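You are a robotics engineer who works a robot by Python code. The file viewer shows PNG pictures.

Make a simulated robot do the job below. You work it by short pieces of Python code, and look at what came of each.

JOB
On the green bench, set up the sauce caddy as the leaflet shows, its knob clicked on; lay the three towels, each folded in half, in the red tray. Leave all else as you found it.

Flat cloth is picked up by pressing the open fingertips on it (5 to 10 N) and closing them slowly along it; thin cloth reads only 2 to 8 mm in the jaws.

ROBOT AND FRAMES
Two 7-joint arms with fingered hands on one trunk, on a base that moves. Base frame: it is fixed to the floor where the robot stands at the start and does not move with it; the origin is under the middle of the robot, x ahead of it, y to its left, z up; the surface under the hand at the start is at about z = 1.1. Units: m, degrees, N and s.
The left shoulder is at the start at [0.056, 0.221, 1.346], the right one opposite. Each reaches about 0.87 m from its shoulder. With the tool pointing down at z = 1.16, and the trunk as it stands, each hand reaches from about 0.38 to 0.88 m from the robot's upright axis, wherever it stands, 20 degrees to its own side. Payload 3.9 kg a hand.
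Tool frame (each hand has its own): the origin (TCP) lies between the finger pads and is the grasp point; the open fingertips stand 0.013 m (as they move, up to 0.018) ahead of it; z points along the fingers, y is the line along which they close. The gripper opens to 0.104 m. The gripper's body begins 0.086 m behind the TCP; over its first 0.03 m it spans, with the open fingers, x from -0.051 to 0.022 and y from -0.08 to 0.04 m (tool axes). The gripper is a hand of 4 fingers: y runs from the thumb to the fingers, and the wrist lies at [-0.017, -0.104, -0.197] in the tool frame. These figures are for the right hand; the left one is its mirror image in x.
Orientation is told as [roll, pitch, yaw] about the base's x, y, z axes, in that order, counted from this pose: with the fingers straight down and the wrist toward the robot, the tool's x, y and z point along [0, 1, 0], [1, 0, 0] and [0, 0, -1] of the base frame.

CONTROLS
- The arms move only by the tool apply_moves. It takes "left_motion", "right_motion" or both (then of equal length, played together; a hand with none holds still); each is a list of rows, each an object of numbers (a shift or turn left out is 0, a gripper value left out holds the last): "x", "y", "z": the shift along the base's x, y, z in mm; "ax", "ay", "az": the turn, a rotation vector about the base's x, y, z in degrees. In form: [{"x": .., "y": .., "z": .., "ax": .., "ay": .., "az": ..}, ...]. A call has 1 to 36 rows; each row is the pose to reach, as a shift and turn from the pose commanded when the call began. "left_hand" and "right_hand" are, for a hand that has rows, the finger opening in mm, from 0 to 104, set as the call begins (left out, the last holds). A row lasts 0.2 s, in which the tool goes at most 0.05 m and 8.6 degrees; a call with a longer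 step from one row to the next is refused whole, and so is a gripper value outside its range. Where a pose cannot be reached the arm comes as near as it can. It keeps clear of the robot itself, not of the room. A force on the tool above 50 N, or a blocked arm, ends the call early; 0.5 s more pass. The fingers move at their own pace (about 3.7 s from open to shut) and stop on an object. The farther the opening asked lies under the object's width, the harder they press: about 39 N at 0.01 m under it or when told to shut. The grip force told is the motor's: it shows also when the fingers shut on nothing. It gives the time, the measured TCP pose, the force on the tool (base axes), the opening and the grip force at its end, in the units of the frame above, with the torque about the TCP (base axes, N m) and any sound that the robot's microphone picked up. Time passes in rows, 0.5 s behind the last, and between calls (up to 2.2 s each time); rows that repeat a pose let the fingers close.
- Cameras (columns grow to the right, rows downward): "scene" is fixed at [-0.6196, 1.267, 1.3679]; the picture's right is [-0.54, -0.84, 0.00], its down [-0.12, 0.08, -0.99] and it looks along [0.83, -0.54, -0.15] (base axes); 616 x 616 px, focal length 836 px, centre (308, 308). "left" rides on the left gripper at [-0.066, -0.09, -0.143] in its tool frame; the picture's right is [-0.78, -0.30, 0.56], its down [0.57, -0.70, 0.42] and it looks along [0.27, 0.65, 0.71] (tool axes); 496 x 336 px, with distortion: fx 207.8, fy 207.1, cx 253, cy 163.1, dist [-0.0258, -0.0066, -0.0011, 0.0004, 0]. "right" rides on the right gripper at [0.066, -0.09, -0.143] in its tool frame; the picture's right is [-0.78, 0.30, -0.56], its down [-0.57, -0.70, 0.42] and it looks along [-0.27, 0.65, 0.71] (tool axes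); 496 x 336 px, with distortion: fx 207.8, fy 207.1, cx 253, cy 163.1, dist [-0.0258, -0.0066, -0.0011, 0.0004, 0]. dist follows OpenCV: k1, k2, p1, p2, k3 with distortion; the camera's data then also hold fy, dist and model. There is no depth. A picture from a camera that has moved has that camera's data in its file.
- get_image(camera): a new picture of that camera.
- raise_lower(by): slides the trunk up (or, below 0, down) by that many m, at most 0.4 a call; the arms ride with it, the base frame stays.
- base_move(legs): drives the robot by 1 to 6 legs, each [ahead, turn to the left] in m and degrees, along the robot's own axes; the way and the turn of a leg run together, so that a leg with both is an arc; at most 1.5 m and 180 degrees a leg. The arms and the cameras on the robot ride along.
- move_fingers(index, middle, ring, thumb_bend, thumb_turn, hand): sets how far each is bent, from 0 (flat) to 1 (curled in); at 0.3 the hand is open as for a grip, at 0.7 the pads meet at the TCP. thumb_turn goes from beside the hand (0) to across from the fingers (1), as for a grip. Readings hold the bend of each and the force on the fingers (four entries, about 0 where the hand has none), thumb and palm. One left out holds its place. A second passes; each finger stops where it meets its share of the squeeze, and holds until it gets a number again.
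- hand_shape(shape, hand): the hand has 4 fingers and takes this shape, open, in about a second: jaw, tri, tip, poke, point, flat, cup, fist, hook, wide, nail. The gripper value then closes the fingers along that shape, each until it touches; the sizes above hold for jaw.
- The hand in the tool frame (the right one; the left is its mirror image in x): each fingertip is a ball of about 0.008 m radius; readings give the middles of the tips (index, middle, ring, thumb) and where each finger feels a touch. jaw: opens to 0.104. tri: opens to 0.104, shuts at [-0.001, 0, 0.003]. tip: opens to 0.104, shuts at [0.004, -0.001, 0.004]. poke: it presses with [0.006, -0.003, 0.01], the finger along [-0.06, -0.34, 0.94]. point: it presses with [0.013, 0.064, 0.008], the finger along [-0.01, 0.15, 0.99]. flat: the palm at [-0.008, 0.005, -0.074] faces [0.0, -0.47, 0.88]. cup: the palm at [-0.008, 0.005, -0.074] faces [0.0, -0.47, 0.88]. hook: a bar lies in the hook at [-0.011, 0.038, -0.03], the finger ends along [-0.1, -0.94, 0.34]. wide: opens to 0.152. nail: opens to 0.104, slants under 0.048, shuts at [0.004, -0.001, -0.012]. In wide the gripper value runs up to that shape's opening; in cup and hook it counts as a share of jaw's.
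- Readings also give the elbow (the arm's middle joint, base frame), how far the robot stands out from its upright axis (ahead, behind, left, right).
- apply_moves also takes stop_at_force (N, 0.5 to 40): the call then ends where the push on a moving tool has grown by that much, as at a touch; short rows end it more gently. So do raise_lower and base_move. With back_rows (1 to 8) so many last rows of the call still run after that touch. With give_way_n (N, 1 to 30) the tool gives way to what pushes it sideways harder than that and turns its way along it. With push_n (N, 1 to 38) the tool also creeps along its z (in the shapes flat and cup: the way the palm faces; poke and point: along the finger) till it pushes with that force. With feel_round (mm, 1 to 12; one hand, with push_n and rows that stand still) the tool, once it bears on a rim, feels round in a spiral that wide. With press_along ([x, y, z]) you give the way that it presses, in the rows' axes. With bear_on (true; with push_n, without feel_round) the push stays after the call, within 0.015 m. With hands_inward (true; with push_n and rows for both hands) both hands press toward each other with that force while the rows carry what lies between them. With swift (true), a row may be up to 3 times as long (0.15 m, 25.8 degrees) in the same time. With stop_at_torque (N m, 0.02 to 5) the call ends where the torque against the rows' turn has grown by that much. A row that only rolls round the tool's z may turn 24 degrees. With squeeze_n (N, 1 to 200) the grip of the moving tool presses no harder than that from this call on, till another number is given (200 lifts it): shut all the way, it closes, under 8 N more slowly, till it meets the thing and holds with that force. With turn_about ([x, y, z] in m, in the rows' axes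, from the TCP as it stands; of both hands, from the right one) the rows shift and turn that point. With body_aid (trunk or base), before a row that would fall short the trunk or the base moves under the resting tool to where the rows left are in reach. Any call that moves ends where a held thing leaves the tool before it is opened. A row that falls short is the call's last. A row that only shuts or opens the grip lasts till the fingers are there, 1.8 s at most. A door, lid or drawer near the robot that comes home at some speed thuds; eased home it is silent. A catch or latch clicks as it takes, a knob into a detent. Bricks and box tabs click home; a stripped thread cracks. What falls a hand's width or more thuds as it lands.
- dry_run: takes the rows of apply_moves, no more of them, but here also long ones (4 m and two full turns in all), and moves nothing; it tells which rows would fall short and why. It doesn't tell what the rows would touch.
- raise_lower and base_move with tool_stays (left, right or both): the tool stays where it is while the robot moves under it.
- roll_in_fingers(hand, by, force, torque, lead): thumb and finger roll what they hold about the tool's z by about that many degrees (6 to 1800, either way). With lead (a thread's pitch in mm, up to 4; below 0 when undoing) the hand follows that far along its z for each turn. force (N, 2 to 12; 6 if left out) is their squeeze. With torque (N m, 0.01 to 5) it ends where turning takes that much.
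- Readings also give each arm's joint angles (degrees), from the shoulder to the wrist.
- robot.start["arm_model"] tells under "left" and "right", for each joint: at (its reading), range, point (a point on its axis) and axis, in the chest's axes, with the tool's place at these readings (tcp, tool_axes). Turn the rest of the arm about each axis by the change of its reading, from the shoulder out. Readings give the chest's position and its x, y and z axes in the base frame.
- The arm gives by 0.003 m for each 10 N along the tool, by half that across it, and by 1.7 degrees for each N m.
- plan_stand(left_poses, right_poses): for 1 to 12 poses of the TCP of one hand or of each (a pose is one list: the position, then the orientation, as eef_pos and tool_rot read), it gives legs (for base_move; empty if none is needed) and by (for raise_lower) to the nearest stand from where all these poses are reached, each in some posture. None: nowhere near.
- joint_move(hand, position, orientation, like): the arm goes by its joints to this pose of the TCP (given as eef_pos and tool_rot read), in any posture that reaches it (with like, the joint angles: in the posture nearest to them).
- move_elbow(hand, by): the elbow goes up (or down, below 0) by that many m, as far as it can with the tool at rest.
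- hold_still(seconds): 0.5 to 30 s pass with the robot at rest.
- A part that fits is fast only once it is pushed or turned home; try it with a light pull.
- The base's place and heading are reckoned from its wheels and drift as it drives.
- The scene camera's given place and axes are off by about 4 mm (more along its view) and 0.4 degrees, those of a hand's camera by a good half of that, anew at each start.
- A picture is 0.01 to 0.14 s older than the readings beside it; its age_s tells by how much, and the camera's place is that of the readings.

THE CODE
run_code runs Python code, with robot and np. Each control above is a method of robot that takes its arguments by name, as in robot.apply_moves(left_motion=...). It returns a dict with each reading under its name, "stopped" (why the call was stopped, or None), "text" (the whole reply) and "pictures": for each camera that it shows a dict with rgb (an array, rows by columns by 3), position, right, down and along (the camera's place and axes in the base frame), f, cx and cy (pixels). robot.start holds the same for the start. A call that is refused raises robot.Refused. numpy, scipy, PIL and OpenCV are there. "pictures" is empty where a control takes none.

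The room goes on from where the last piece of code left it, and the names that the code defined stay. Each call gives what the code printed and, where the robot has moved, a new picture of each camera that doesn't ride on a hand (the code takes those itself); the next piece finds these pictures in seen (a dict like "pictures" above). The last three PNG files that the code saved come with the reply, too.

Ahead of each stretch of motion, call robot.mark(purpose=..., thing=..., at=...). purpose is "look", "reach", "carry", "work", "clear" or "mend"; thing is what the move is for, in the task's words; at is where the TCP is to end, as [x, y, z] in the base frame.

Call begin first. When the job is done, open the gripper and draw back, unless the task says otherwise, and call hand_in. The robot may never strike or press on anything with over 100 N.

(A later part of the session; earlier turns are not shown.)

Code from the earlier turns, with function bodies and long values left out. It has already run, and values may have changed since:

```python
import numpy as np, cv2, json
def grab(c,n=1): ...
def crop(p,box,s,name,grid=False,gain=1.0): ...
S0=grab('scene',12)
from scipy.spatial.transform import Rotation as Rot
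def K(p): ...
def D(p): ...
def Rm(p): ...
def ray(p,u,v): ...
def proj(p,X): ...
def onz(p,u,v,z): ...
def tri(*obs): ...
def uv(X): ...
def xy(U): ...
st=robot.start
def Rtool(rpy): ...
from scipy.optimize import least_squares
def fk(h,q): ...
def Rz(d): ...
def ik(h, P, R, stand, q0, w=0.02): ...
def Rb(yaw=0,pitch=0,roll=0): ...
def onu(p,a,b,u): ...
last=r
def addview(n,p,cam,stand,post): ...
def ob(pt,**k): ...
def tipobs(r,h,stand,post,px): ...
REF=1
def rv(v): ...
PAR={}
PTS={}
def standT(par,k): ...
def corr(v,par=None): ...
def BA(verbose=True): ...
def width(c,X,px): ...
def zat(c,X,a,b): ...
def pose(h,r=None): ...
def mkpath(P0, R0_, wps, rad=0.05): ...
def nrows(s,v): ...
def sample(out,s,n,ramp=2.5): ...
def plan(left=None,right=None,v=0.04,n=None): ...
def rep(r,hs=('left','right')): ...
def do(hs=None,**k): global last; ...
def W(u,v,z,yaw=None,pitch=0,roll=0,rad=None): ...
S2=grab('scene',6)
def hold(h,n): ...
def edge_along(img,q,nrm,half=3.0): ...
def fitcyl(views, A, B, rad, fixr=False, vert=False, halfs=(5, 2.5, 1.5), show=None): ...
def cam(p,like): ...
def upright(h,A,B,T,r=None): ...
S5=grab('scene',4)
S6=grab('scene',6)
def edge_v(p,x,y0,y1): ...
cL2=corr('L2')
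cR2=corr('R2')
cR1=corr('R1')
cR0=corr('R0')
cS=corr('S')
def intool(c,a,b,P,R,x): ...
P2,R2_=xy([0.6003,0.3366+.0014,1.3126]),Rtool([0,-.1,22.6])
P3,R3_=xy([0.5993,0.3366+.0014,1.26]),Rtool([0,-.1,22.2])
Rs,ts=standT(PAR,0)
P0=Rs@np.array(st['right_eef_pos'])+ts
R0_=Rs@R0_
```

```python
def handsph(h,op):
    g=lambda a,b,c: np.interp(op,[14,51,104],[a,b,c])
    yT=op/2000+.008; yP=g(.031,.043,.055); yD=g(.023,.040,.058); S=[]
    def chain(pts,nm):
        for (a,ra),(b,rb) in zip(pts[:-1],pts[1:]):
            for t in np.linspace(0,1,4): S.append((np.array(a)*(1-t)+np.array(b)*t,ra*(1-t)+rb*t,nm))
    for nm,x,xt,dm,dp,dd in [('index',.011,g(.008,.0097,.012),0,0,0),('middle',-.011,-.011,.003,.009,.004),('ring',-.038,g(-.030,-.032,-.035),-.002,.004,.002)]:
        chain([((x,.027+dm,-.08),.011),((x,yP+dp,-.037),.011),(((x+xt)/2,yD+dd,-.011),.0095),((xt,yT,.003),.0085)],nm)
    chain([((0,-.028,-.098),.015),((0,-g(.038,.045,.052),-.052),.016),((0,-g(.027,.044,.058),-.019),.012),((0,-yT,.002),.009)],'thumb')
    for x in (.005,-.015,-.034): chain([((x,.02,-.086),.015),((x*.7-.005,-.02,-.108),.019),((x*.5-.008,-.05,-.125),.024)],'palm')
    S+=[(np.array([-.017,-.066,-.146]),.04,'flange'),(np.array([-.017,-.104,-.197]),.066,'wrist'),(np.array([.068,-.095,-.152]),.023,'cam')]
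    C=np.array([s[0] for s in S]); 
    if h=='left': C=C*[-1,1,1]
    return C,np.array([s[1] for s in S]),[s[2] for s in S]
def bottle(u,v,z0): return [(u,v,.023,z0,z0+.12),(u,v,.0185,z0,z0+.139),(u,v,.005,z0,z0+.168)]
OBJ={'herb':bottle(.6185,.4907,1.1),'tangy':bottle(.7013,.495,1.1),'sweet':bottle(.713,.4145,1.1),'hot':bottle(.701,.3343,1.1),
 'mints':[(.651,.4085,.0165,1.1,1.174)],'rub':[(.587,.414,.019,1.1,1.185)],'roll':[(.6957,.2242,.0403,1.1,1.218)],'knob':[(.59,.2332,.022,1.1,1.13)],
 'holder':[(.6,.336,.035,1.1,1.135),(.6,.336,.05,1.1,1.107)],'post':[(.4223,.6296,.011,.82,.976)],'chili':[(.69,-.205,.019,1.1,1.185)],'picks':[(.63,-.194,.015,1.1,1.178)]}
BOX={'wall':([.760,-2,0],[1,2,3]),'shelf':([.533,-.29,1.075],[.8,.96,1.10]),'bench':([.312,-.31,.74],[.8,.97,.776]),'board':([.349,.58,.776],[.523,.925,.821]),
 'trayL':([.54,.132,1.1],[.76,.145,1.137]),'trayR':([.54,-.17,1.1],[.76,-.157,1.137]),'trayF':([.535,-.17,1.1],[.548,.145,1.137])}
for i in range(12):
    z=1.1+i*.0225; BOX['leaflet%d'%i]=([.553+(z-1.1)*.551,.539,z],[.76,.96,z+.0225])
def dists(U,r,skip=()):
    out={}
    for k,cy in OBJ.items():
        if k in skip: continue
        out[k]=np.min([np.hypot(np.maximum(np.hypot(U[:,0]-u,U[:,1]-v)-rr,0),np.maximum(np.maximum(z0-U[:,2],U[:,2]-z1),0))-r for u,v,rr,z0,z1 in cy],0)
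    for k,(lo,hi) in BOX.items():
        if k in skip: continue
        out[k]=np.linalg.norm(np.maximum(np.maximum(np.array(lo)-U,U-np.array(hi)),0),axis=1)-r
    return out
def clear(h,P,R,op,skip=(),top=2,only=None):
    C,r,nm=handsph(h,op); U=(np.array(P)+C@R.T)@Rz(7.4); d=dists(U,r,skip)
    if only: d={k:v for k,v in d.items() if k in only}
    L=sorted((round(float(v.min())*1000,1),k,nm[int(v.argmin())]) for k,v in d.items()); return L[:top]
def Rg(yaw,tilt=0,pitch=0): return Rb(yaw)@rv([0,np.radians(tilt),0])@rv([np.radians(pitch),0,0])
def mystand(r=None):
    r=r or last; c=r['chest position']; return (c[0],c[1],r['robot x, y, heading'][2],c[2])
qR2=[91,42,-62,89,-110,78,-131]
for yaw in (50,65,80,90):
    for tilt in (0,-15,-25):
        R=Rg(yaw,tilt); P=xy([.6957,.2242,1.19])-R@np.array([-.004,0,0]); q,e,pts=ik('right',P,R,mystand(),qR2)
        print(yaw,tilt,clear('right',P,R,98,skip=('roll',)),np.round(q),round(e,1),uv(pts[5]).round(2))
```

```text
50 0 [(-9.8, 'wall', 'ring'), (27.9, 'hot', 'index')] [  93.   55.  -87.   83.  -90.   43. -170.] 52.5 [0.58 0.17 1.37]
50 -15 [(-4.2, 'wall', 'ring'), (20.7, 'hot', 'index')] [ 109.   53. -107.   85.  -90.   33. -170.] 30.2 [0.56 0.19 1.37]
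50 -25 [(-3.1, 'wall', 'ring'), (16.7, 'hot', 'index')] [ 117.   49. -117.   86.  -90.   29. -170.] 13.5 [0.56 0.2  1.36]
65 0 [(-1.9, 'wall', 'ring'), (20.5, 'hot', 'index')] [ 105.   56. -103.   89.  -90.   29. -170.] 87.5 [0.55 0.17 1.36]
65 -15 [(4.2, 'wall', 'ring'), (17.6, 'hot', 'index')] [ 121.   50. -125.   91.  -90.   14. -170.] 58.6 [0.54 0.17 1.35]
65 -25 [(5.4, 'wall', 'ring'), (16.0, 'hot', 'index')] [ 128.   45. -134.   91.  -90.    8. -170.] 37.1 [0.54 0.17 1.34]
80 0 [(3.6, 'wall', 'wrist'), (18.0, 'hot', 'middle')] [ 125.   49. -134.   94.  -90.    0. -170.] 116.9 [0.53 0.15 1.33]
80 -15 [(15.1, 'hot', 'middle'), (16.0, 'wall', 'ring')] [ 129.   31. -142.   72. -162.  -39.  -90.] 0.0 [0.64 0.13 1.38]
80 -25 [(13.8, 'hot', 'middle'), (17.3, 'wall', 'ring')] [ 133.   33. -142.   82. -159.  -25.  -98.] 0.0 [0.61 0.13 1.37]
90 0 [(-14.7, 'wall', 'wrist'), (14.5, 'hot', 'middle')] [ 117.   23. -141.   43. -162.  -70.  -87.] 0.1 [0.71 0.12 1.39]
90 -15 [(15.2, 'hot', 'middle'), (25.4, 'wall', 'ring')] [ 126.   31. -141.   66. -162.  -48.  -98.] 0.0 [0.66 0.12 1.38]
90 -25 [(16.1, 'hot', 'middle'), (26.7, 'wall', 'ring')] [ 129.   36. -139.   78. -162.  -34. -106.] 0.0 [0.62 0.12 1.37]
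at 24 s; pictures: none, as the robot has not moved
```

```python
qL2=[50,5,-15,85,10,-95,0]
print('roll')
for yaw in (-65,-80,-90):
    for tilt in (0,15,25):
        R=Rg(yaw,tilt); P=xy([.6957,.2242,1.19])-R@np.array([.004,0,0]); q,e,pts=ik('left',P,R,mystand(),qL2)
        print(yaw,tilt,clear('left',P,R,98,skip=('roll',)),np.round(q),round(e,1),uv(pts[3]).round(2),uv(pts[5]).round(2))
def search(h,name,U,op,gone,yaws,tilts,pitches=(0,),q0=None,dx=.001):
    out=[]
    for yaw in yaws:
        for tilt in tilts:
            for pitch in pitches:
                R=Rg(yaw,tilt,pitch); P=xy(U)-R@np.array([dx if h=='left' else -dx,0,0.003])
                c=clear(h,P,R,op,skip=gone+(name,)); out.append((c[0][0],yaw,tilt,pitch,c,P,R))
    return out
for nm,U,gone in [('herb',[.6185,.4907,1.228],()),('hot',[.701,.3343,1.228],('herb',)),('sweet',[.713,.4145,1.228],('herb','hot')),('tangy',[.7013,.495,1.228],('herb','hot','sweet'))]:
    print(nm)
    o=search('left',nm,U,50,gone+('roll','knob'),range(-100,61,20),(-30,-15,0,15,30))
    for tilt in (-30,-15,0,15,30): print('  tilt',tilt,[(a[1],a[0],a[4][0][1][:5]) for a in o if a[2]==tilt])
```

```text
roll
-65 0 [(-1.9, 'wall', 'ring'), (33.7, 'hot', 'thumb')] [ 61.  -1.  -8.  72.  35. -94. -23.] 0.0 [0.38 0.44 1.22] [0.66 0.32 1.39]
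-65 15 [(4.2, 'wall', 'ring'), (36.1, 'hot', 'thumb')] [ 55.   0. -18.  83.  27. -89. -24.] 0.0 [0.37 0.46 1.19] [0.62 0.3  1.38]
-65 25 [(5.4, 'wall', 'ring'), (35.6, 'hot', 'thumb')] [ 51.   3. -24.  88.  20. -85. -24.] 0.0 [0.36 0.47 1.18] [0.59 0.29 1.37]
-80 0 [(3.6, 'wall', 'wrist'), (23.4, 'hot', 'thumb')] [ 65.  -1.  -5.  64.  44. -97. -38.] 0.0 [0.39 0.44 1.24] [0.69 0.33 1.39]
-80 15 [(16.0, 'wall', 'ring'), (25.6, 'hot', 'thumb')] [ 57.   1. -14.  80.  37. -91. -39.] 0.0 [0.37 0.46 1.2 ] [0.64 0.32 1.38]
-80 25 [(17.3, 'wall', 'ring'), (25.3, 'hot', 'thumb')] [ 52.   4. -20.  88.  32. -85. -40.] 0.0 [0.36 0.47 1.18] [0.61 0.31 1.37]
-90 0 [(-14.7, 'wall', 'wrist'), (19.5, 'hot', 'thumb')] [ 70.  -0.  -3.  56.  48. -99. -49.] 0.0 [0.4  0.44 1.26] [0.71 0.33 1.39]
-90 15 [(20.5, 'hot', 'thumb'), (25.4, 'wall', 'ring')] [ 59.   1. -11.  76.  43. -93. -50.] 0.0 [0.38 0.46 1.21] [0.66 0.33 1.38]
-90 25 [(21.3, 'hot', 'thumb'), (26.7, 'wall', 'ring')] [ 53.   4. -16.  86.  39. -87. -51.] 0.0 [0.37 0.47 1.19] [0.62 0.33 1.37]
herb
  tilt -30 [(-100, -54.7, 'wall'), (-80, -42.8, 'leafl'), (-60, -32.4, 'leafl'), (-40, -17.2, 'leafl'), (-20, -15.0, 'leafl'), (0, -11.0, 'leafl'), (20, -11.0, 'leafl'), (40, -10.9, 'leafl'), (60, -6.9, 'leafl')]
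  tilt -15 [(-100, -33.8, 'leafl'), (-80, -13.8, 'leafl'), (-60, -9.9, 'leafl'), (-40, -4.6, 'leafl'), (-20, -10.4, 'leafl'), (0, -11.0, 'leafl'), (20, -11.0, 'leafl'), (40, -11.0, 'leafl'), (60, -10.5, 'leafl')]
  tilt 0 [(-100, -7.0, 'leafl'), (-80, 1.9, 'leafl'), (-60, 12.3, 'tangy'), (-40, 2.0, 'tangy'), (-20, 7.1, 'tangy'), (0, 0.3, 'leafl'), (20, -11.0, 'leafl'), (40, -10.0, 'leafl'), (60, -8.5, 'leafl')]
  tilt 15 [(-100, -3.0, 'leafl'), (-80, 3.6, 'leafl'), (-60, 15.2, 'leafl'), (-40, 8.5, 'tangy'), (-20, 10.5, 'tangy'), (0, 9.6, 'leafl'), (20, -2.8, 'leafl'), (40, -9.5, 'leafl'), (60, -7.1, 'leafl')]
  tilt 30 [(-100, -1.8, 'leafl'), (-80, 5.2, 'leafl'), (-60, 15.8, 'leafl'), (-40, 14.0, 'tangy'), (-20, 15.1, 'tangy'), (0, 12.2, 'tangy'), (20, 3.3, 'leafl'), (40, -5.1, 'leafl'), (60, -2.3, 'leafl')]
hot
  tilt -30 [(-100, -66.0, 'wall'), (-80, -66.0, 'wall'), (-60, -53.6, 'wall'), (-40, -15.0, 'wall'), (-20, -11.0, 'wall'), (0, -3.7, 'wall'), (20, -7.7, 'sweet'), (40, -10.5, 'sweet'), (60, 2.5, 'sweet')]
  tilt -15 [(-100, -66.0, 'wall'), (-80, -55.1, 'wall'), (-60, -13.6, 'wall'), (-40, -11.0, 'wall'), (-20, -11.0, 'wall'), (0, -3.7, 'wall'), (20, 3.6, 'sweet'), (40, -5.6, 'sweet'), (60, 5.3, 'sweet')]
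  tilt 0 [(-100, -40.8, 'wall'), (-80, -4.7, 'wall'), (-60, -7.4, 'wall'), (-40, -11.0, 'wall'), (-20, -8.5, 'wall'), (0, -3.7, 'wall'), (20, 2.9, 'wall'), (40, 0.0, 'sweet'), (60, 6.5, 'sweet')]
  tilt 15 [(-100, 9.7, 'sweet'), (-80, 13.5, 'wall'), (-60, 2.7, 'wall'), (-40, -4.1, 'wall'), (-20, -4.5, 'wall'), (0, -3.7, 'wall'), (20, -0.8, 'wall'), (40, 1.2, 'wall'), (60, -9.0, 'wall')]
  tilt 30 [(-100, 9.6, 'sweet'), (-80, 18.4, 'wall'), (-60, 9.3, 'wall'), (-40, 3.3, 'wall'), (-20, 0.0, 'wall'), (0, -3.7, 'wall'), (20, -4.4, 'wall'), (40, -6.0, 'wall'), (60, -29.6, 'wall')]
sweet
  tilt -30 [(-100, -66.0, 'wall'), (-80, -66.0, 'wall'), (-60, -65.6, 'wall'), (-40, -42.8, 'leafl'), (-20, -23.9, 'leafl'), (0, -11.0, 'wall'), (20, -2.8, 'wall'), (40, -6.5, 'tangy'), (60, -9.8, 'tangy')]
  tilt -15 [(-100, -66.0, 'wall'), (-80, -66.0, 'wall'), (-60, -25.2, 'wall'), (-40, -16.8, 'leafl'), (-20, -11.0, 'wall'), (0, -11.0, 'wall'), (20, -5.7, 'wall'), (40, 1.2, 'tangy'), (60, -4.9, 'tangy')]
  tilt 0 [(-100, -52.8, 'wall'), (-80, -16.7, 'wall'), (-60, -11.0, 'wall'), (-40, -11.0, 'wall'), (-20, -11.0, 'wall'), (0, -11.0, 'wall'), (20, -9.1, 'wall'), (40, -4.4, 'wall'), (60, 0.2, 'tangy')]
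  tilt 15 [(-100, -8.5, 'leafl'), (-80, 1.5, 'wall'), (-60, -9.3, 'wall'), (-40, -11.0, 'wall'), (-20, -11.0, 'wall'), (0, -11.0, 'wall'), (20, -11.0, 'wall'), (40, -10.8, 'wall'), (60, -21.0, 'wall')]
  tilt 30 [(-100, -7.3, 'leafl'), (-80, 6.4, 'wall'), (-60, -2.7, 'wall'), (-40, -8.7, 'wall'), (-20, -11.0, 'wall'), (0, -11.0, 'wall'), (20, -11.0, 'wall'), (40, -15.0, 'wall'), (60, -41.6, 'wall')]
tangy
  tilt -30 [(-100, -66.0, 'wall'), (-80, -66.0, 'wall'), (-60, -53.9, 'wall'), (-40, -42.8, 'leafl'), (-20, -32.4, 'leafl'), (0, -20.7, 'leafl'), (20, -17.8, 'leafl'), (40, -16.3, 'leafl'), (60, -15.0, 'leafl')]
  tilt -15 [(-100, -66.0, 'wall'), (-80, -55.4, 'wall'), (-60, -40.0, 'leafl'), (-40, -36.1, 'leafl'), (-20, -22.3, 'leafl'), (0, -19.0, 'leafl'), (20, -17.7, 'leafl'), (40, -16.3, 'leafl'), (60, -14.2, 'leafl')]
  tilt 0 [(-100, -41.1, 'wall'), (-80, -33.0, 'leafl'), (-60, -29.9, 'leafl'), (-40, -19.9, 'leafl'), (-20, -13.8, 'leafl'), (0, -4.0, 'leafl'), (20, -11.0, 'leafl'), (40, -11.0, 'leafl'), (60, -11.0, 'leafl')]
  tilt 15 [(-100, -33.9, 'leafl'), (-80, -17.4, 'leafl'), (-60, -9.0, 'leafl'), (-40, -4.4, 'wall'), (-20, -4.8, 'wall'), (0, -4.0, 'wall'), (20, -7.1, 'leafl'), (40, -11.0, 'leafl'), (60, -11.0, 'leafl')]
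  tilt 30 [(-100, -16.0, 'leafl'), (-80, -11.2, 'leafl'), (-60, 0.2, 'leafl'), (-40, 3.0, 'wall'), (-20, -0.3, 'wall'), (0, -4.0, 'wall'), (20, -4.7, 'wall'), (40, -9.4, 'leafl'), (60, -29.9, 'wall')]
at 24 s; pictures: none, as the robot has not moved
```

```python
def rowposes(h,rows,r=None):
    P,R=pose(h,r); return [(P+np.array([a.get(k,0) for k in 'xyz'])/1000,rv(np.radians([a.get(k,0) for k in('ax','ay','az')]))@R) for a in rows]
def check(m,ops,skip=(),held=None,dry=True):
    PP={}
    for h in ('left','right'):
        if h+'_motion' not in m: continue
        PP[h]=rowposes(h,m[h+'_motion']); cs=[clear(h,P,R,ops[h],skip,top=1)[0] for P,R in PP[h]]
        print(h,len(cs),'rows; clearance',[(i,)+c for i,c in enumerate(cs) if c[0]<25])
        if held and held[0]==h:
            P0,R0__=pose(h); U0=np.array(held[1]); L=(U0@Rz(7.4).T-P0)@R0__; o=[]
            for i,(P,R) in enumerate(PP[h]):
                d=dists((P+L@R.T)@Rz(7.4),np.zeros(len(L)),skip); k=min(d,key=lambda k:d[k].min())
                if d[k].min()<.025: o.append((i,round(d[k].min()*1000,1),k))
            print('  held',o)
    n=len(next(iter(PP.values()))); 
    for h in ('left','right'): PP.setdefault(h,[pose(h)]*n)
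    dd=[]
    for (Pl,Rl),(Pr,Rr) in zip(PP['left'],PP['right']):
        Cl,rl,_=handsph('left',80); Cr,rr_,_=handsph('right',80); a=Pl+Cl@Rl.T; b=Pr+Cr@Rr.T
        dd.append((np.linalg.norm(a[:,None]-b[None],axis=2)-rl[:,None]-rr_[None]).min())
    print('hand-hand min',round(min(dd),3))
    if dry: print(robot.dry_run(**m)['text'].split('\nleft fingertips')[0].split('\nright fingertips')[0])
def cylpts(u,v,r_,z0,z1):
    return [(u+r_*np.cos(a),v+r_*np.sin(a),z) for a in np.linspace(0,2*np.pi,16,endpoint=False) for z in np.linspace(z0,z1,5)]
Rroll=Rg(-82,15); Proll=xy([.6957,.2242,1.19])-Rroll@np.array([.004,0,0])
def mk():
    return plan(right=[W(.421,.630,1.04,48,rad=.03),W(.41,.40,1.18,30,rad=.1),W(.43,.10,1.28,5,rad=.1),W(.48,-.24,1.30,-10)],
       left=[W(.33,.86,1.15,-12,rad=.08),(xy([.42,.58,1.31]),Rg(-40,5),.12),(xy([.62,.26,1.31]),Rg(-78,13),.06),(Proll+[0,0,.06],Rroll)],v=0.04)
m=mk(); check(m,dict(left=100,right=42))
```

```text
left 28 rows; clearance [(26, 22.5, 'wall', 'ring'), (27, 17.5, 'wall', 'ring')]
right 28 rows; clearance [(0, 9.6, 'post', 'middle'), (1, 9.9, 'post', 'middle')]
hand-hand min 0.165
left hand would fall short: row 23, 24, 25, 26, 27, 28 (row 23: joint 1, 2 at its end (1 is at the shoulder); short by 0.026 m and 3.0 degrees; another posture of the arm reaches the last pose; with body_aid the robot looks for a place from which the rows are in reach)
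right hand would fall short: row 25, 26, 27, 28 (row 25: joint 7 at its end (1 is at the shoulder); short by 0.017 m and 1.0 degrees; another posture of the arm reaches the last pose; with body_aid the robot looks for a place from which the rows are in reach)
at 24 s; pictures: scene
```

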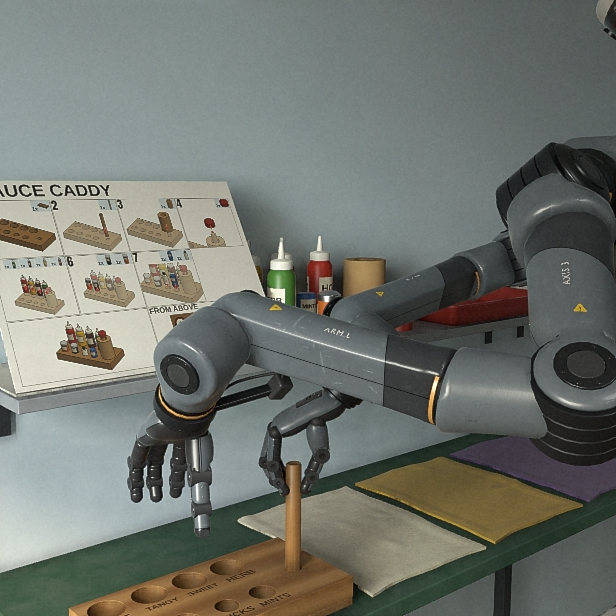

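```python
def simq(h,rows,q=None,stand=None,show=True,r=None):
    q=np.array((r or last)[h+'_joint angles'] if q is None else q,float); out=[]
    for P,R in rowposes(h,rows,r):
        q,e,pts=ik(h,P,R,stand or mystand(),q,w=0.01); out.append((q,e,uv(pts[3])))
    if show:
        for i in sorted(set(list(range(0,len(out),4))+[len(out)-1])): print('  ',i,np.round(out[i][0]),round(out[i][1],1),out[i][2].round(2))
    return out
simq('left',m['left_motion']); 
def dry(m): return robot.dry_run(**m)['text'].split('\nleft fingertips')[0].split('\nright fingertips')[0]
alts={'a':[W(.36,.80,1.06,-12,rad=.08),(xy([.44,.45,1.10]),Rg(-20,5),.1),(xy([.46,.33,1.25]),Rg(-40,10),.1),(xy([.60,.24,1.30]),Rg(-70,13),.06),(Proll+[0,0,.06],Rroll)],
'b':[W(.38,.80,1.06,0,rad=.08),(xy([.45,.55,1.10]),Rg(0,0),.1),(xy([.47,.35,1.22]),Rg(-10,5),.1),(xy([.62,.24,1.29]),Rg(-55,13),.06),(Proll+[0,0,.06],Rroll)],
'c':[(xy([.44,.72,1.12]),Rg(5,0),.1),(xy([.50,.40,1.26]),Rg(-10,5),.1),(xy([.62,.24,1.29]),Rg(-60,13),.06),(Proll+[0,0,.06],Rroll)]}
for k,w in alts.items():
    mm=plan(left=w); print(k,len(mm['left_motion']),dry(mm)); simq('left',mm['left_motion'])
for tgt in [W(.48,-.24,1.30,-30),W(.50,-.10,1.30,-10),W(.50,-.15,1.30,-25)]:
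    mm=plan(right=[W(.421,.630,1.04,48,rad=.03),W(.41,.40,1.18,30,rad=.1),W(.45,.10,1.28,0,rad=.1),tgt]); print(dry(mm))
simq('right',mm['right_motion']);
```

```text
0 [-42.  36.  46. 117.  77. -70. -36.] 0.0 [-0.05  0.7   1.18]
   4 [-45.  43.  61. 127.  87. -81. -25.] 0.0 [-0.05  0.73  1.21]
   8 [-48.  55.  69. 140.  99. -81. -12.] 0.0 [-0.04  0.76  1.26]
   12 [-64.  80.  88. 142. 114. -67.  -3.] 3.6 [0.02 0.8  1.39]
   16 [-61. 108.  88. 135. 112. -58.   3.] 0.0 [0.14 0.79 1.45]
   20 [-64. 138.  88. 115. 112. -50.  -4.] 0.0 [0.26 0.71 1.49]
   24 [-64. 145.  80. 113. 103. -25. -10.] 75.6 [0.29 0.68 1.49]
   27 [-64. 145.  71. 115.  89. -13.  -3.] 120.1 [0.29 0.69 1.49]
a 25 left hand would fall short: row 6, 7, 8, 9, 10, 11, 12, 13, 14, 15, 16, 17, 18, 19, 20, 21, 22, 23, 24, 25 (row 6: joint 1, 4 at its end (1 is at the shoulder); short by 0.005 m and 0.0 degrees; another posture of the arm reaches the last pose; with body_aid the robot looks for a place from which the rows are in reach)
   0 [-42.  36.  45. 118.  77. -70. -36.] 0.0 [-0.06  0.7   1.18]
   4 [-45.  37.  40. 140.  66. -70. -12.] 0.0 [-0.06  0.7   1.19]
   8 [-64.  91.  40. 142.  70. -40.  28.] 44.4 [0.07 0.81 1.39]
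   12 [-64. 129.  57. 142.  65. -48.  64.] 42.0 [0.23 0.75 1.47]
   16 [-61. 137.  79. 140.  75. -53.  55.] 0.0 [0.26 0.71 1.49]
   20 [-64. 145.  82. 119.  92. -32.  12.] 50.1 [0.29 0.68 1.49]
   24 [-64. 145.  71. 115.  89. -13.  -3.] 120.1 [0.29 0.69 1.49]
b 27 left hand would fall short: row 7, 8, 9, 10, 11, 12, 13, 14, 15, 16, 17, 18, 19, 20, 21, 22, 23, 24, 25, 26, 27 (row 7: joint 1, 4 at its end (1 is at the shoulder); short by 0.029 m and 0.0 degrees; another posture of the arm reaches the last pose; with body_aid the robot looks for a place from which the rows are in reach)
   0 [-42.  36.  45. 118.  76. -69. -35.] 0.0 [-0.06  0.7   1.18]
   4 [-45.  42.  35. 140.  56. -66.   6.] 0.0 [-0.05  0.72  1.2 ]
   8 [-64.  96.  40. 142.  54. -45.  58.] 34.0 [0.09 0.81 1.4 ]
   12 [-64. 128.  64. 142.  68. -61.  81.] 33.7 [0.23 0.75 1.47]
   16 [-64. 145.  80. 133.  72. -62.  75.] 0.0 [0.29 0.69 1.49]
   20 [-64. 145.  79. 121.  76. -36.  41.] 52.1 [0.29 0.68 1.49]
   24 [-64. 145.  72. 115.  86. -15.   5.] 107.4 [0.29 0.69 1.49]
   26 [-64. 145.  71. 115.  89. -13.  -3.] 120.1 [0.29 0.69 1.49]
c 27 left hand would fall short: row 9, 10, 11, 12, 13, 14, 15, 16, 17, 18, 19, 20, 21, 22, 23, 24, 25, 26, 27 (row 9: joint 4, 6 at its end (1 is at the shoulder); short by 0.029 m and 1.0 degrees; another posture of the arm reaches the last pose; with body_aid the robot looks for a place from which the rows are in reach)
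   0 [-42.  36.  45. 118.  76. -69. -35.] 0.0 [-0.05  0.7   1.18]
   4 [-43.  44.  38. 137.  60. -68.   5.] 0.0 [-0.04  0.73  1.2 ]
   8 [-64.  88.  55. 142.  67. -55.  47.] 19.3 [0.05 0.8  1.39]
   12 [-64. 115.  73. 142.  76. -64.  66.] 19.1 [0.17 0.78 1.46]
   16 [-64. 138.  83. 131.  78. -61.  63.] 0.0 [0.26 0.71 1.49]
   20 [-64. 145.  81. 120.  81. -38.  36.] 39.3 [0.29 0.68 1.49]
   24 [-64. 145.  73. 115.  87. -16.   5.] 105.2 [0.29 0.69 1.49]
   26 [-64. 145.  71. 115.  89. -13.  -3.] 120.1 [0.29 0.69 1.49]
every row is in reach
every row is in reach
every row is in reach
   0 [  76.  -12.  -83.   59. -135.   48. -131.] 0.0 [0.35 0.21 1.25]
   4 [  87.    3.  -76.   81. -127.   63. -125.] 0.0 [0.39 0.16 1.32]
   8 [  95.   30.  -76.  111. -117.   70. -110.] 0.0 [0.39 0.04 1.41]
   12 [  95.   61.  -70.  129. -106.   74. -109.] 0.0 [ 0.32 -0.09  1.45]
   16 [  89.   93.  -62.  134.  -94.   73. -122.] 0.0 [ 0.19 -0.18  1.45]
   20 [  84.  115.  -65.  125.  -87.   68. -137.] 0.0 [ 0.08 -0.19  1.46]
   24 [  82.  118.  -70.  108.  -88.   67. -145.] 0.0 [ 0.06 -0.19  1.46]
   25 [  82.  118.  -70.  107.  -88.   67. -146.] 0.0 [ 0.07 -0.19  1.46]
at 24 s; pictures: scene
```

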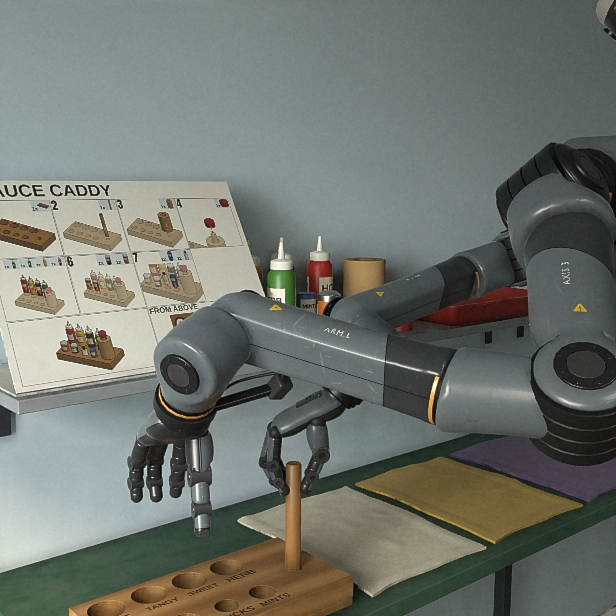

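```python
def fake(r,h=None,P=None,R=None,q=None,dz=0):
    f={k:v for k,v in r.items() if k!='pictures'}
    if dz:
        for hh in ('left','right'): f[hh+'_eef_pos']=(np.array(f[hh+'_eef_pos'])+[0,0,dz]).tolist()
        f['chest position']=(np.array(f['chest position'])+[0,0,dz]).tolist()
    if h:
        f[h+'_eef_pos']=list(P); f[h+'_tool_rot']=Rot.from_matrix(R@np.array([[0,1,0],[1,0,0],[0,0,-1.]]).T).as_euler('xyz',degrees=True).tolist(); f[h+'_joint angles']=list(q)
    return f
def chain(h,segs,r,every=5):
    for nm,w in segs:
        o,s=mkpath(*pose(h,r),w); rows=sample(o,s,nrows(s,.04)); out=simq(h,rows,stand=mystand(r),show=False,r=r)
        Q=np.array([a[0] for a in out]); print(nm,len(rows),'maxerr',round(max(a[1] for a in out),1),'end',np.round(Q[-1]),'elbow',out[-1][2].round(2),'min',Q.min(0).round(),'max',Q.max(0).round())
        P,R=rowposes(h,rows,r)[-1]; r=fake(r,h,P,R,Q[-1])
    return r
rr_=fake(last,dz=.14)
for k,w in {'a':[(xy([.46,.70,1.15]),Rg(-30,0),.1),(xy([.48,.42,1.24]),Rg(-60,5),.1),(xy([.62,.24,1.29]),Rg(-78,13),.06),(Proll+[0,0,.06],Rroll)],
 'b':[(xy([.47,.75,1.13]),Rg(0,0),.1),(xy([.48,.42,1.16]),Rg(-20,0),.1),(xy([.52,.26,1.25]),Rg(-50,8),.1),(xy([.64,.23,1.28]),Rg(-78,13),.06),(Proll+[0,0,.06],Rroll)],
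 'c':[(xy([.46,.78,1.10]),Rg(10,0),.1),(xy([.47,.42,1.10]),Rg(0,0),.1),(xy([.48,.26,1.20]),Rg(-30,5),.1),(xy([.62,.23,1.28]),Rg(-70,13),.06),(Proll+[0,0,.06],Rroll)]}.items():
    chain('left',[(k,w)],rr_)
```

```text
a 23 maxerr 0.0 end [ 63.  29. -51.  83.  68. -61. -27.] elbow [0.4  0.57 1.39] min [-42.  29. -51.  83.  56. -78. -36.] max [ 63.  56.  45. 142.  77. -61.  -2.]
b 25 maxerr 0.0 end [ 57.  23. -42.  82.  61. -68. -31.] elbow [0.39 0.55 1.36] min [-42.  23. -44.  82.  15. -86. -35.] max [ 57.  46.  44. 139.  76. -59.  28.]
c 27 maxerr 0.0 end [ 54.  17. -34.  81.  54. -73. -34.] elbow [0.38 0.53 1.34] min [-42.  15. -45.  81. -11. -92. -35.] max [ 54.  37.  44. 132.  75. -61.  37.]
at 24 s; pictures: none, as the robot has not moved
```

```python
robot.mark(purpose='clear',thing='post of the sauce caddy',at=xy([.42,.63,1.085]).round(3).tolist())
r=do(right_motion=[{'z':4}],right_hand=44)
last=robot.raise_lower(by=0.14); rep(last)
m=plan(right=[W(.42,.42,1.16,28,rad=.1),W(.46,.10,1.28,0,rad=.1),W(.50,-.17,1.30,-22)],
       left=[(xy([.43,.77,1.14]),Rg(0,0),.1),(xy([.455,.42,1.16]),Rg(-15,0),.1),(xy([.50,.26,1.25]),Rg(-45,8),.1),(xy([.64,.23,1.285]),Rg(-78,13),.06),(Proll+[0,0,.06],Rroll)],v=0.04)
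check(m,dict(left=104,right=44)); simq('left',m['left_motion']); simq('right',m['right_motion']);
```

```text
t 24.8 stopped: None
right joints allow a turn about the tool's z of: [0.0, -20.0]
right uv [0.421  0.6298 0.9413] rot [0.7, -2.0, 55.5] F [-0.2, 0.1, 0.8] T [-0.04, -0.02, -0.02] gap 0.0164 grip 0.0 ff [0.4, 0.5, 0.0, 0.0, 0.7, 0.1]
   q [75.2, -12.3, -84.6, 58.3, -135.6, 46.6, -130.4] elbow [0.35 0.21 1.25] tips [[0.0081, 0.0165, 0.0052], [-0.0107, 0.015, 0.0028], [-0.0306, 0.0099, 0.0004], [-0.0006, -0.0181, 0.0026]]
chest [-0.0077, 0.3066, 1.3403]
t 27.2 stopped: None

left uv [0.3297 0.8706 1.1391] rot [0.0, -0.1, -4.7] F [-0.2, 0.4, 0.6] T [-0.04, 0.02, -0.01] gap 0.1037 grip 0.1 ff [0.0, 0.0, 0.0, 0.0, 0.0, 0.1]
   q [-42.0, 35.3, 45.6, 116.2, 76.8, -70.0, -37.1] elbow [-0.05  0.7   1.31] tips [[-0.0112, 0.059, 0.0029], [0.0103, 0.0593, 0.005], [0.0345, 0.06, 0.0], [0.0006, -0.0598, 0.0005]]
right uv [0.4211 0.6301 1.0808] rot [0.7, -2.0, 55.5] F [0.1, -0.1, 0.1] T [0.01, 0.01, 0.01] gap 0.0428 grip 0.1 ff [0.0, 0.0, 0.1, 0.0, 0.0, 0.0]
   q [75.1, -12.4, -84.6, 58.0, -135.6, 46.5, -130.5] elbow [0.35 0.21 1.39] tips [[0.0084, 0.0291, 0.0043], [-0.0111, 0.0305, 0.0046], [-0.0319, 0.0287, 0.0004], [0.0001, -0.0308, 0.0019]]
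chest [-0.0078, 0.3062, 1.4805]
left 25 rows; clearance [(23, 23.1, 'wall', 'ring'), (24, 17.0, 'wall', 'ring')]
right 25 rows; clearance []
hand-hand min 0.094
every row is in reach
   0 [-42.  36.  44. 117.  76. -69. -35.] 0.0 [-0.05  0.7   1.32]
   4 [-36.  36.  24. 131.  47. -64.  -1.] 0.0 [-0.02  0.7   1.29]
   8 [-25.  19.   2. 142.  19. -78.   5.] 0.0 [0.01 0.62 1.22]
   12 [-15.   3. -24. 139.  -7. -87.   3.] 0.0 [0.06 0.53 1.19]
   16 [ 11.   1. -35. 128.   0. -98.   1.] 0.0 [0.19 0.51 1.2 ]
   20 [ 36.   5. -26. 107.  29. -93. -18.] 0.0 [0.31 0.5  1.26]
   24 [ 51.   9. -25.  80.  45. -79. -39.] 0.0 [0.37 0.5  1.32]
   0 [  76.  -11.  -85.   60. -136.   47. -129.] 0.0 [0.35 0.2  1.39]
   4 [  94.   11.  -96.   94. -131.   54.  -97.] 0.0 [0.4  0.13 1.5 ]
   8 [ 106.   34. -103.  118. -128.   56.  -82.] 0.0 [0.38 0.03 1.59]
   12 [ 112.   64. -111.  133. -123.   53.  -87.] 0.0 [ 0.3  -0.09  1.63]
   16 [ 119.   97. -121.  135. -114.   51. -112.] 0.0 [ 0.16 -0.18  1.61]
   20 [ 115.  117. -121.  123. -107.   51. -135.] 0.0 [ 0.08 -0.2   1.57]
   24 [ 108.  119. -117.  110. -100.   48. -145.] 0.0 [ 0.07 -0.2   1.57]
at 27 s; pictures: scene
```

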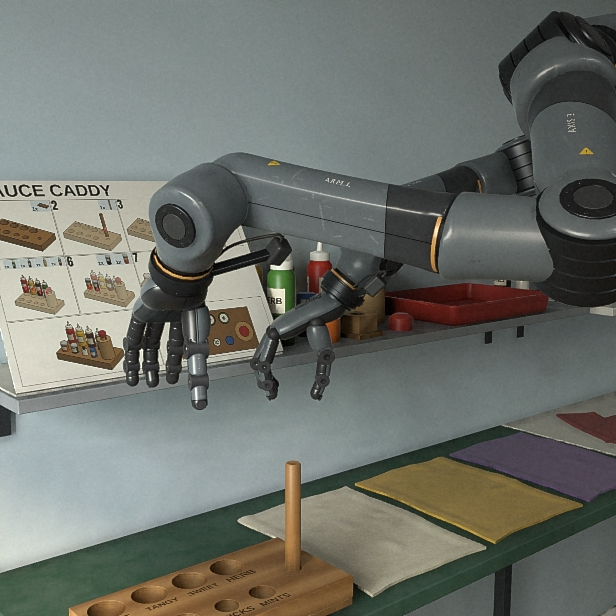

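```python
robot.mark(purpose='reach',thing='roll of the sauce caddy',at=Proll.round(3).tolist())
r=do(**m,left_hand=100)
S7=grab('scene',6); L7=grab('left',6); R7=grab('right',6)
crop(L7,(100,60,480,336),3.6,'a.png',grid=10,gain=1.2); crop(R7,(0,0,496,336),3,'b.png',grid=20,gain=1.2); crop(S7,(280,130,440,340),6,'c.png',grid=10,gain=1.4)
```

```text
t 32.7 stopped: None
left joints allow a turn about the tool's z of: [50.0, -110.0]
right joints allow a turn about the tool's z of: [330.0, -10.0]
left uv [0.6916 0.2235 1.2497] rot [14.8, -0.1, -74.5] F [-0.5, 0.0, -0.1] T [-0.03, -0.06, 0.02] gap 0.0926 grip 0.1 ff [0.0, 0.0, 0.1, 0.0, 0.0, 0.0]
   q [52.4, 13.8, -30.7, 80.8, 50.6, -75.8, -35.7] elbow [0.38 0.52 1.33] tips [[-0.0116, 0.0574, 0.0035], [0.0102, 0.0577, 0.0045], [0.0355, 0.0581, 0.0001], [0.0006, -0.059, -0.0002]]
right uv [ 0.4995 -0.1713  1.301 ] rot [0.1, -0.1, -14.4] F [-0.1, 0.0, 0.1] T [0.01, -0.01, 0.0] gap 0.0428 grip 0.0 ff [0.0, 0.0, 0.0, 0.0, 0.0, 0.0]
   q [66.5, 118.0, -78.0, 110.1, -93.3, 43.0, -144.7] elbow [ 0.07 -0.19  1.59] tips [[0.0084, 0.0291, 0.0043], [-0.0111, 0.0305, 0.0046], [-0.0319, 0.0287, 0.0004], [0.0001, -0.0308, 0.0019]]
chest [-0.0075, 0.3056, 1.4813]
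at 34 s; pictures: scene, a.png, b.png, c.png
```

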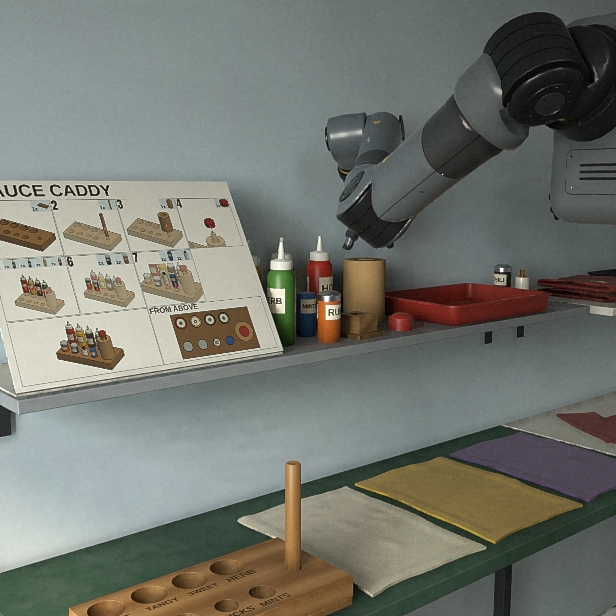

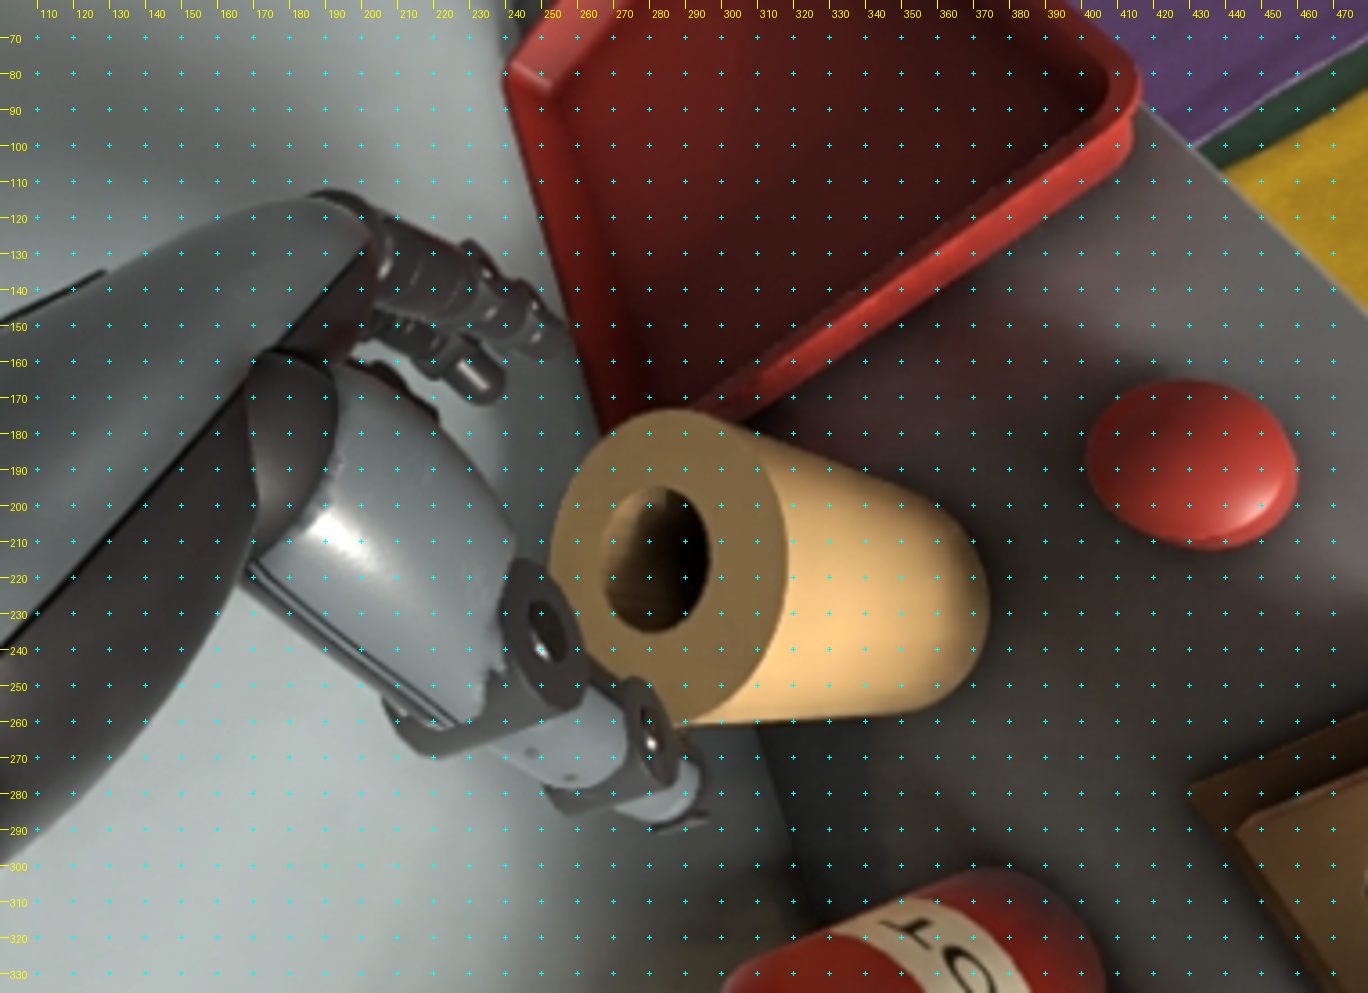

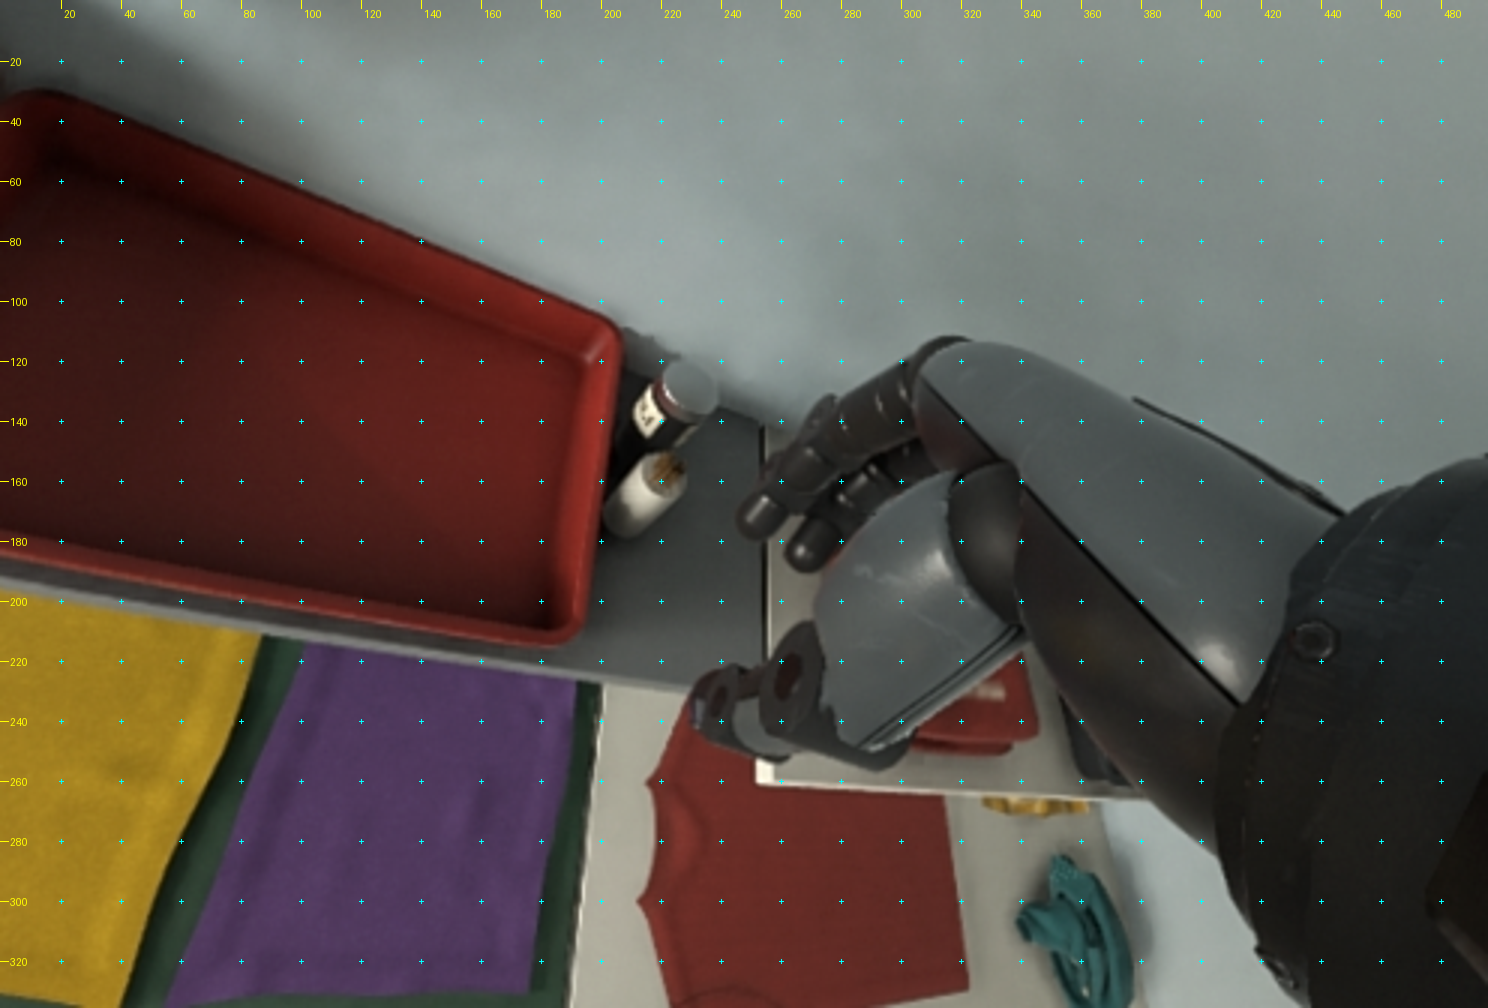

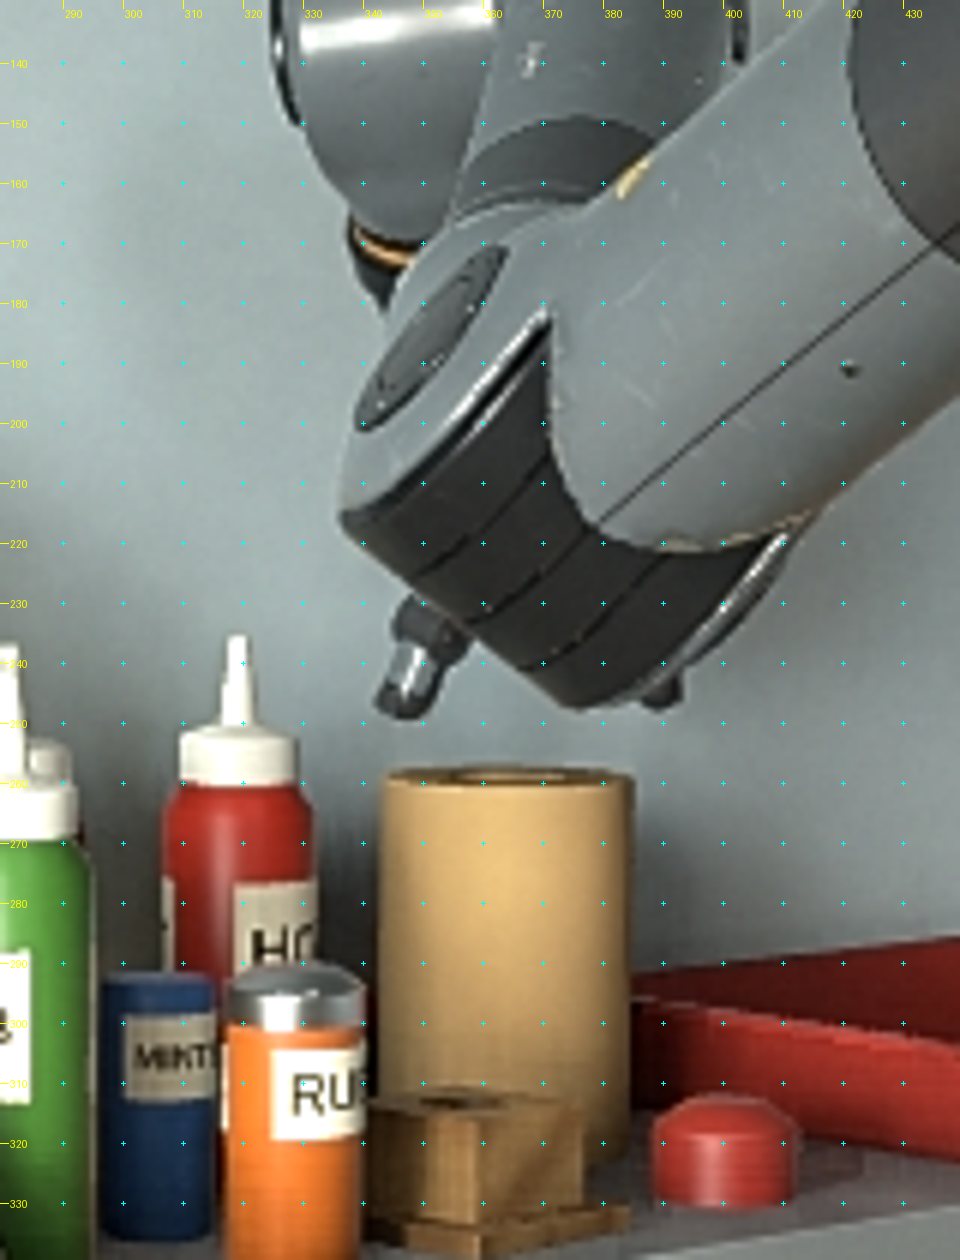

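```python
def camnew(p,h): return corr(dict(p=p,cam=h,stand=REF,post=None))
def fitcircle(c,pts,z):
    X=np.array([onz(c,a,b,z)[:2] for a,b in pts]); s=least_squares(lambda x:np.linalg.norm(X-x[:2],axis=1)-x[2],np.r_[X.mean(0),.02]); return np.r_[s.x[:2],z],s.x[2]
cL7=camnew(L7,'left')
c_,r_=fitcircle(cL7,[(297,214),(283,194.7),(266.5,217),(281,235.3)],1.218); print(uv(c_),r_)
c_,r_=fitcircle(cL7,[(318.3,215),(287,173),(252.5,215),(305,251),(308,184),(262,185)],1.218); print(uv(c_),r_)
Ar,Br,rr=fitcyl([(cL7,(1.11,1.21),(1,-1))],xy([.6957,.2242,1.218]),xy([.6957,.2242,1.10]),.0403,fixr=True,vert=True,halfs=(3,2,1.5))
Proll=np.r_[(c_[:2]+xy([.6957,.2242,0])[:2])/2,1.199]-Rroll@np.array([.004,0,0]); print(uv(Proll))
```

```text
[0.6914 0.2245 1.218 ] 0.018595723839975608
[0.6916 0.2238 1.218 ] 0.03991710213307453
n [48] medres px 0.07 top [0.6921 0.2244 1.218 ] bottom [0.6921 0.2244 1.1   ] dia 0.0806 tilt uv deg [0. 0.]
[0.6898 0.2235 1.198 ]
at 34 s; pictures: none, as the robot has not moved
```

```python
Proll=xy([.6925,.2242,1.199])-Rroll@np.array([.004,0,0])
r=do(**plan(left=[(Proll,Rroll)],v=0.025),left_hand=102)
r=do(**hold('left',1),left_hand=60,squeeze_n=12)
L8=grab('left',4); S8=grab('scene',4)
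crop(L8,(130,60,430,336),4,'a.png',grid=10,gain=1.2); crop(S8,(300,200,440,340),6,'c.png',grid=10,gain=1.4)
```

```text
t 37.6 stopped: None
left joints allow a turn about the tool's z of: [50.0, -90.0]
left uv [0.6884 0.2241 1.1978] rot [15.2, 0.3, -74.5] F [-0.4, -0.1, 0.2] T [0.04, -0.03, 0.03] gap 0.1008 grip 0.1 ff [0.0, 0.0, 0.0, 0.0, 0.3, 0.1]
   q [48.3, 13.2, -33.4, 79.1, 48.4, -70.7, -37.8] elbow [0.36 0.52 1.31] tips [[-0.0126, 0.0577, 0.0032], [0.0105, 0.0587, 0.0047], [0.0344, 0.0588, 0.0003], [-0.0004, -0.0599, 0.001]]
chest [-0.0077, 0.3056, 1.4814]
t 39.1 stopped: None
left joints allow a turn about the tool's z of: [50.0, -90.0]
left uv [0.6887 0.2237 1.198 ] rot [15.2, 0.2, -74.5] F [-0.3, -0.1, -0.1] T [0.0, -0.02, 0.02] gap 0.0714 grip 11.9 ff [5.9, 3.3, 0.2, 0.1, 9.5, 0.0]
   q [48.3, 13.1, -33.3, 79.1, 48.4, -70.6, -37.8] elbow [0.36 0.52 1.31] tips [[-0.0108, 0.0405, 0.0044], [0.0119, 0.0431, 0.0041], [0.0331, 0.037, 0.0003], [-0.0001, -0.0427, 0.0032]]
chest [-0.0074, 0.3054, 1.4813]
at 39 s; pictures: scene, a.png, c.png
```

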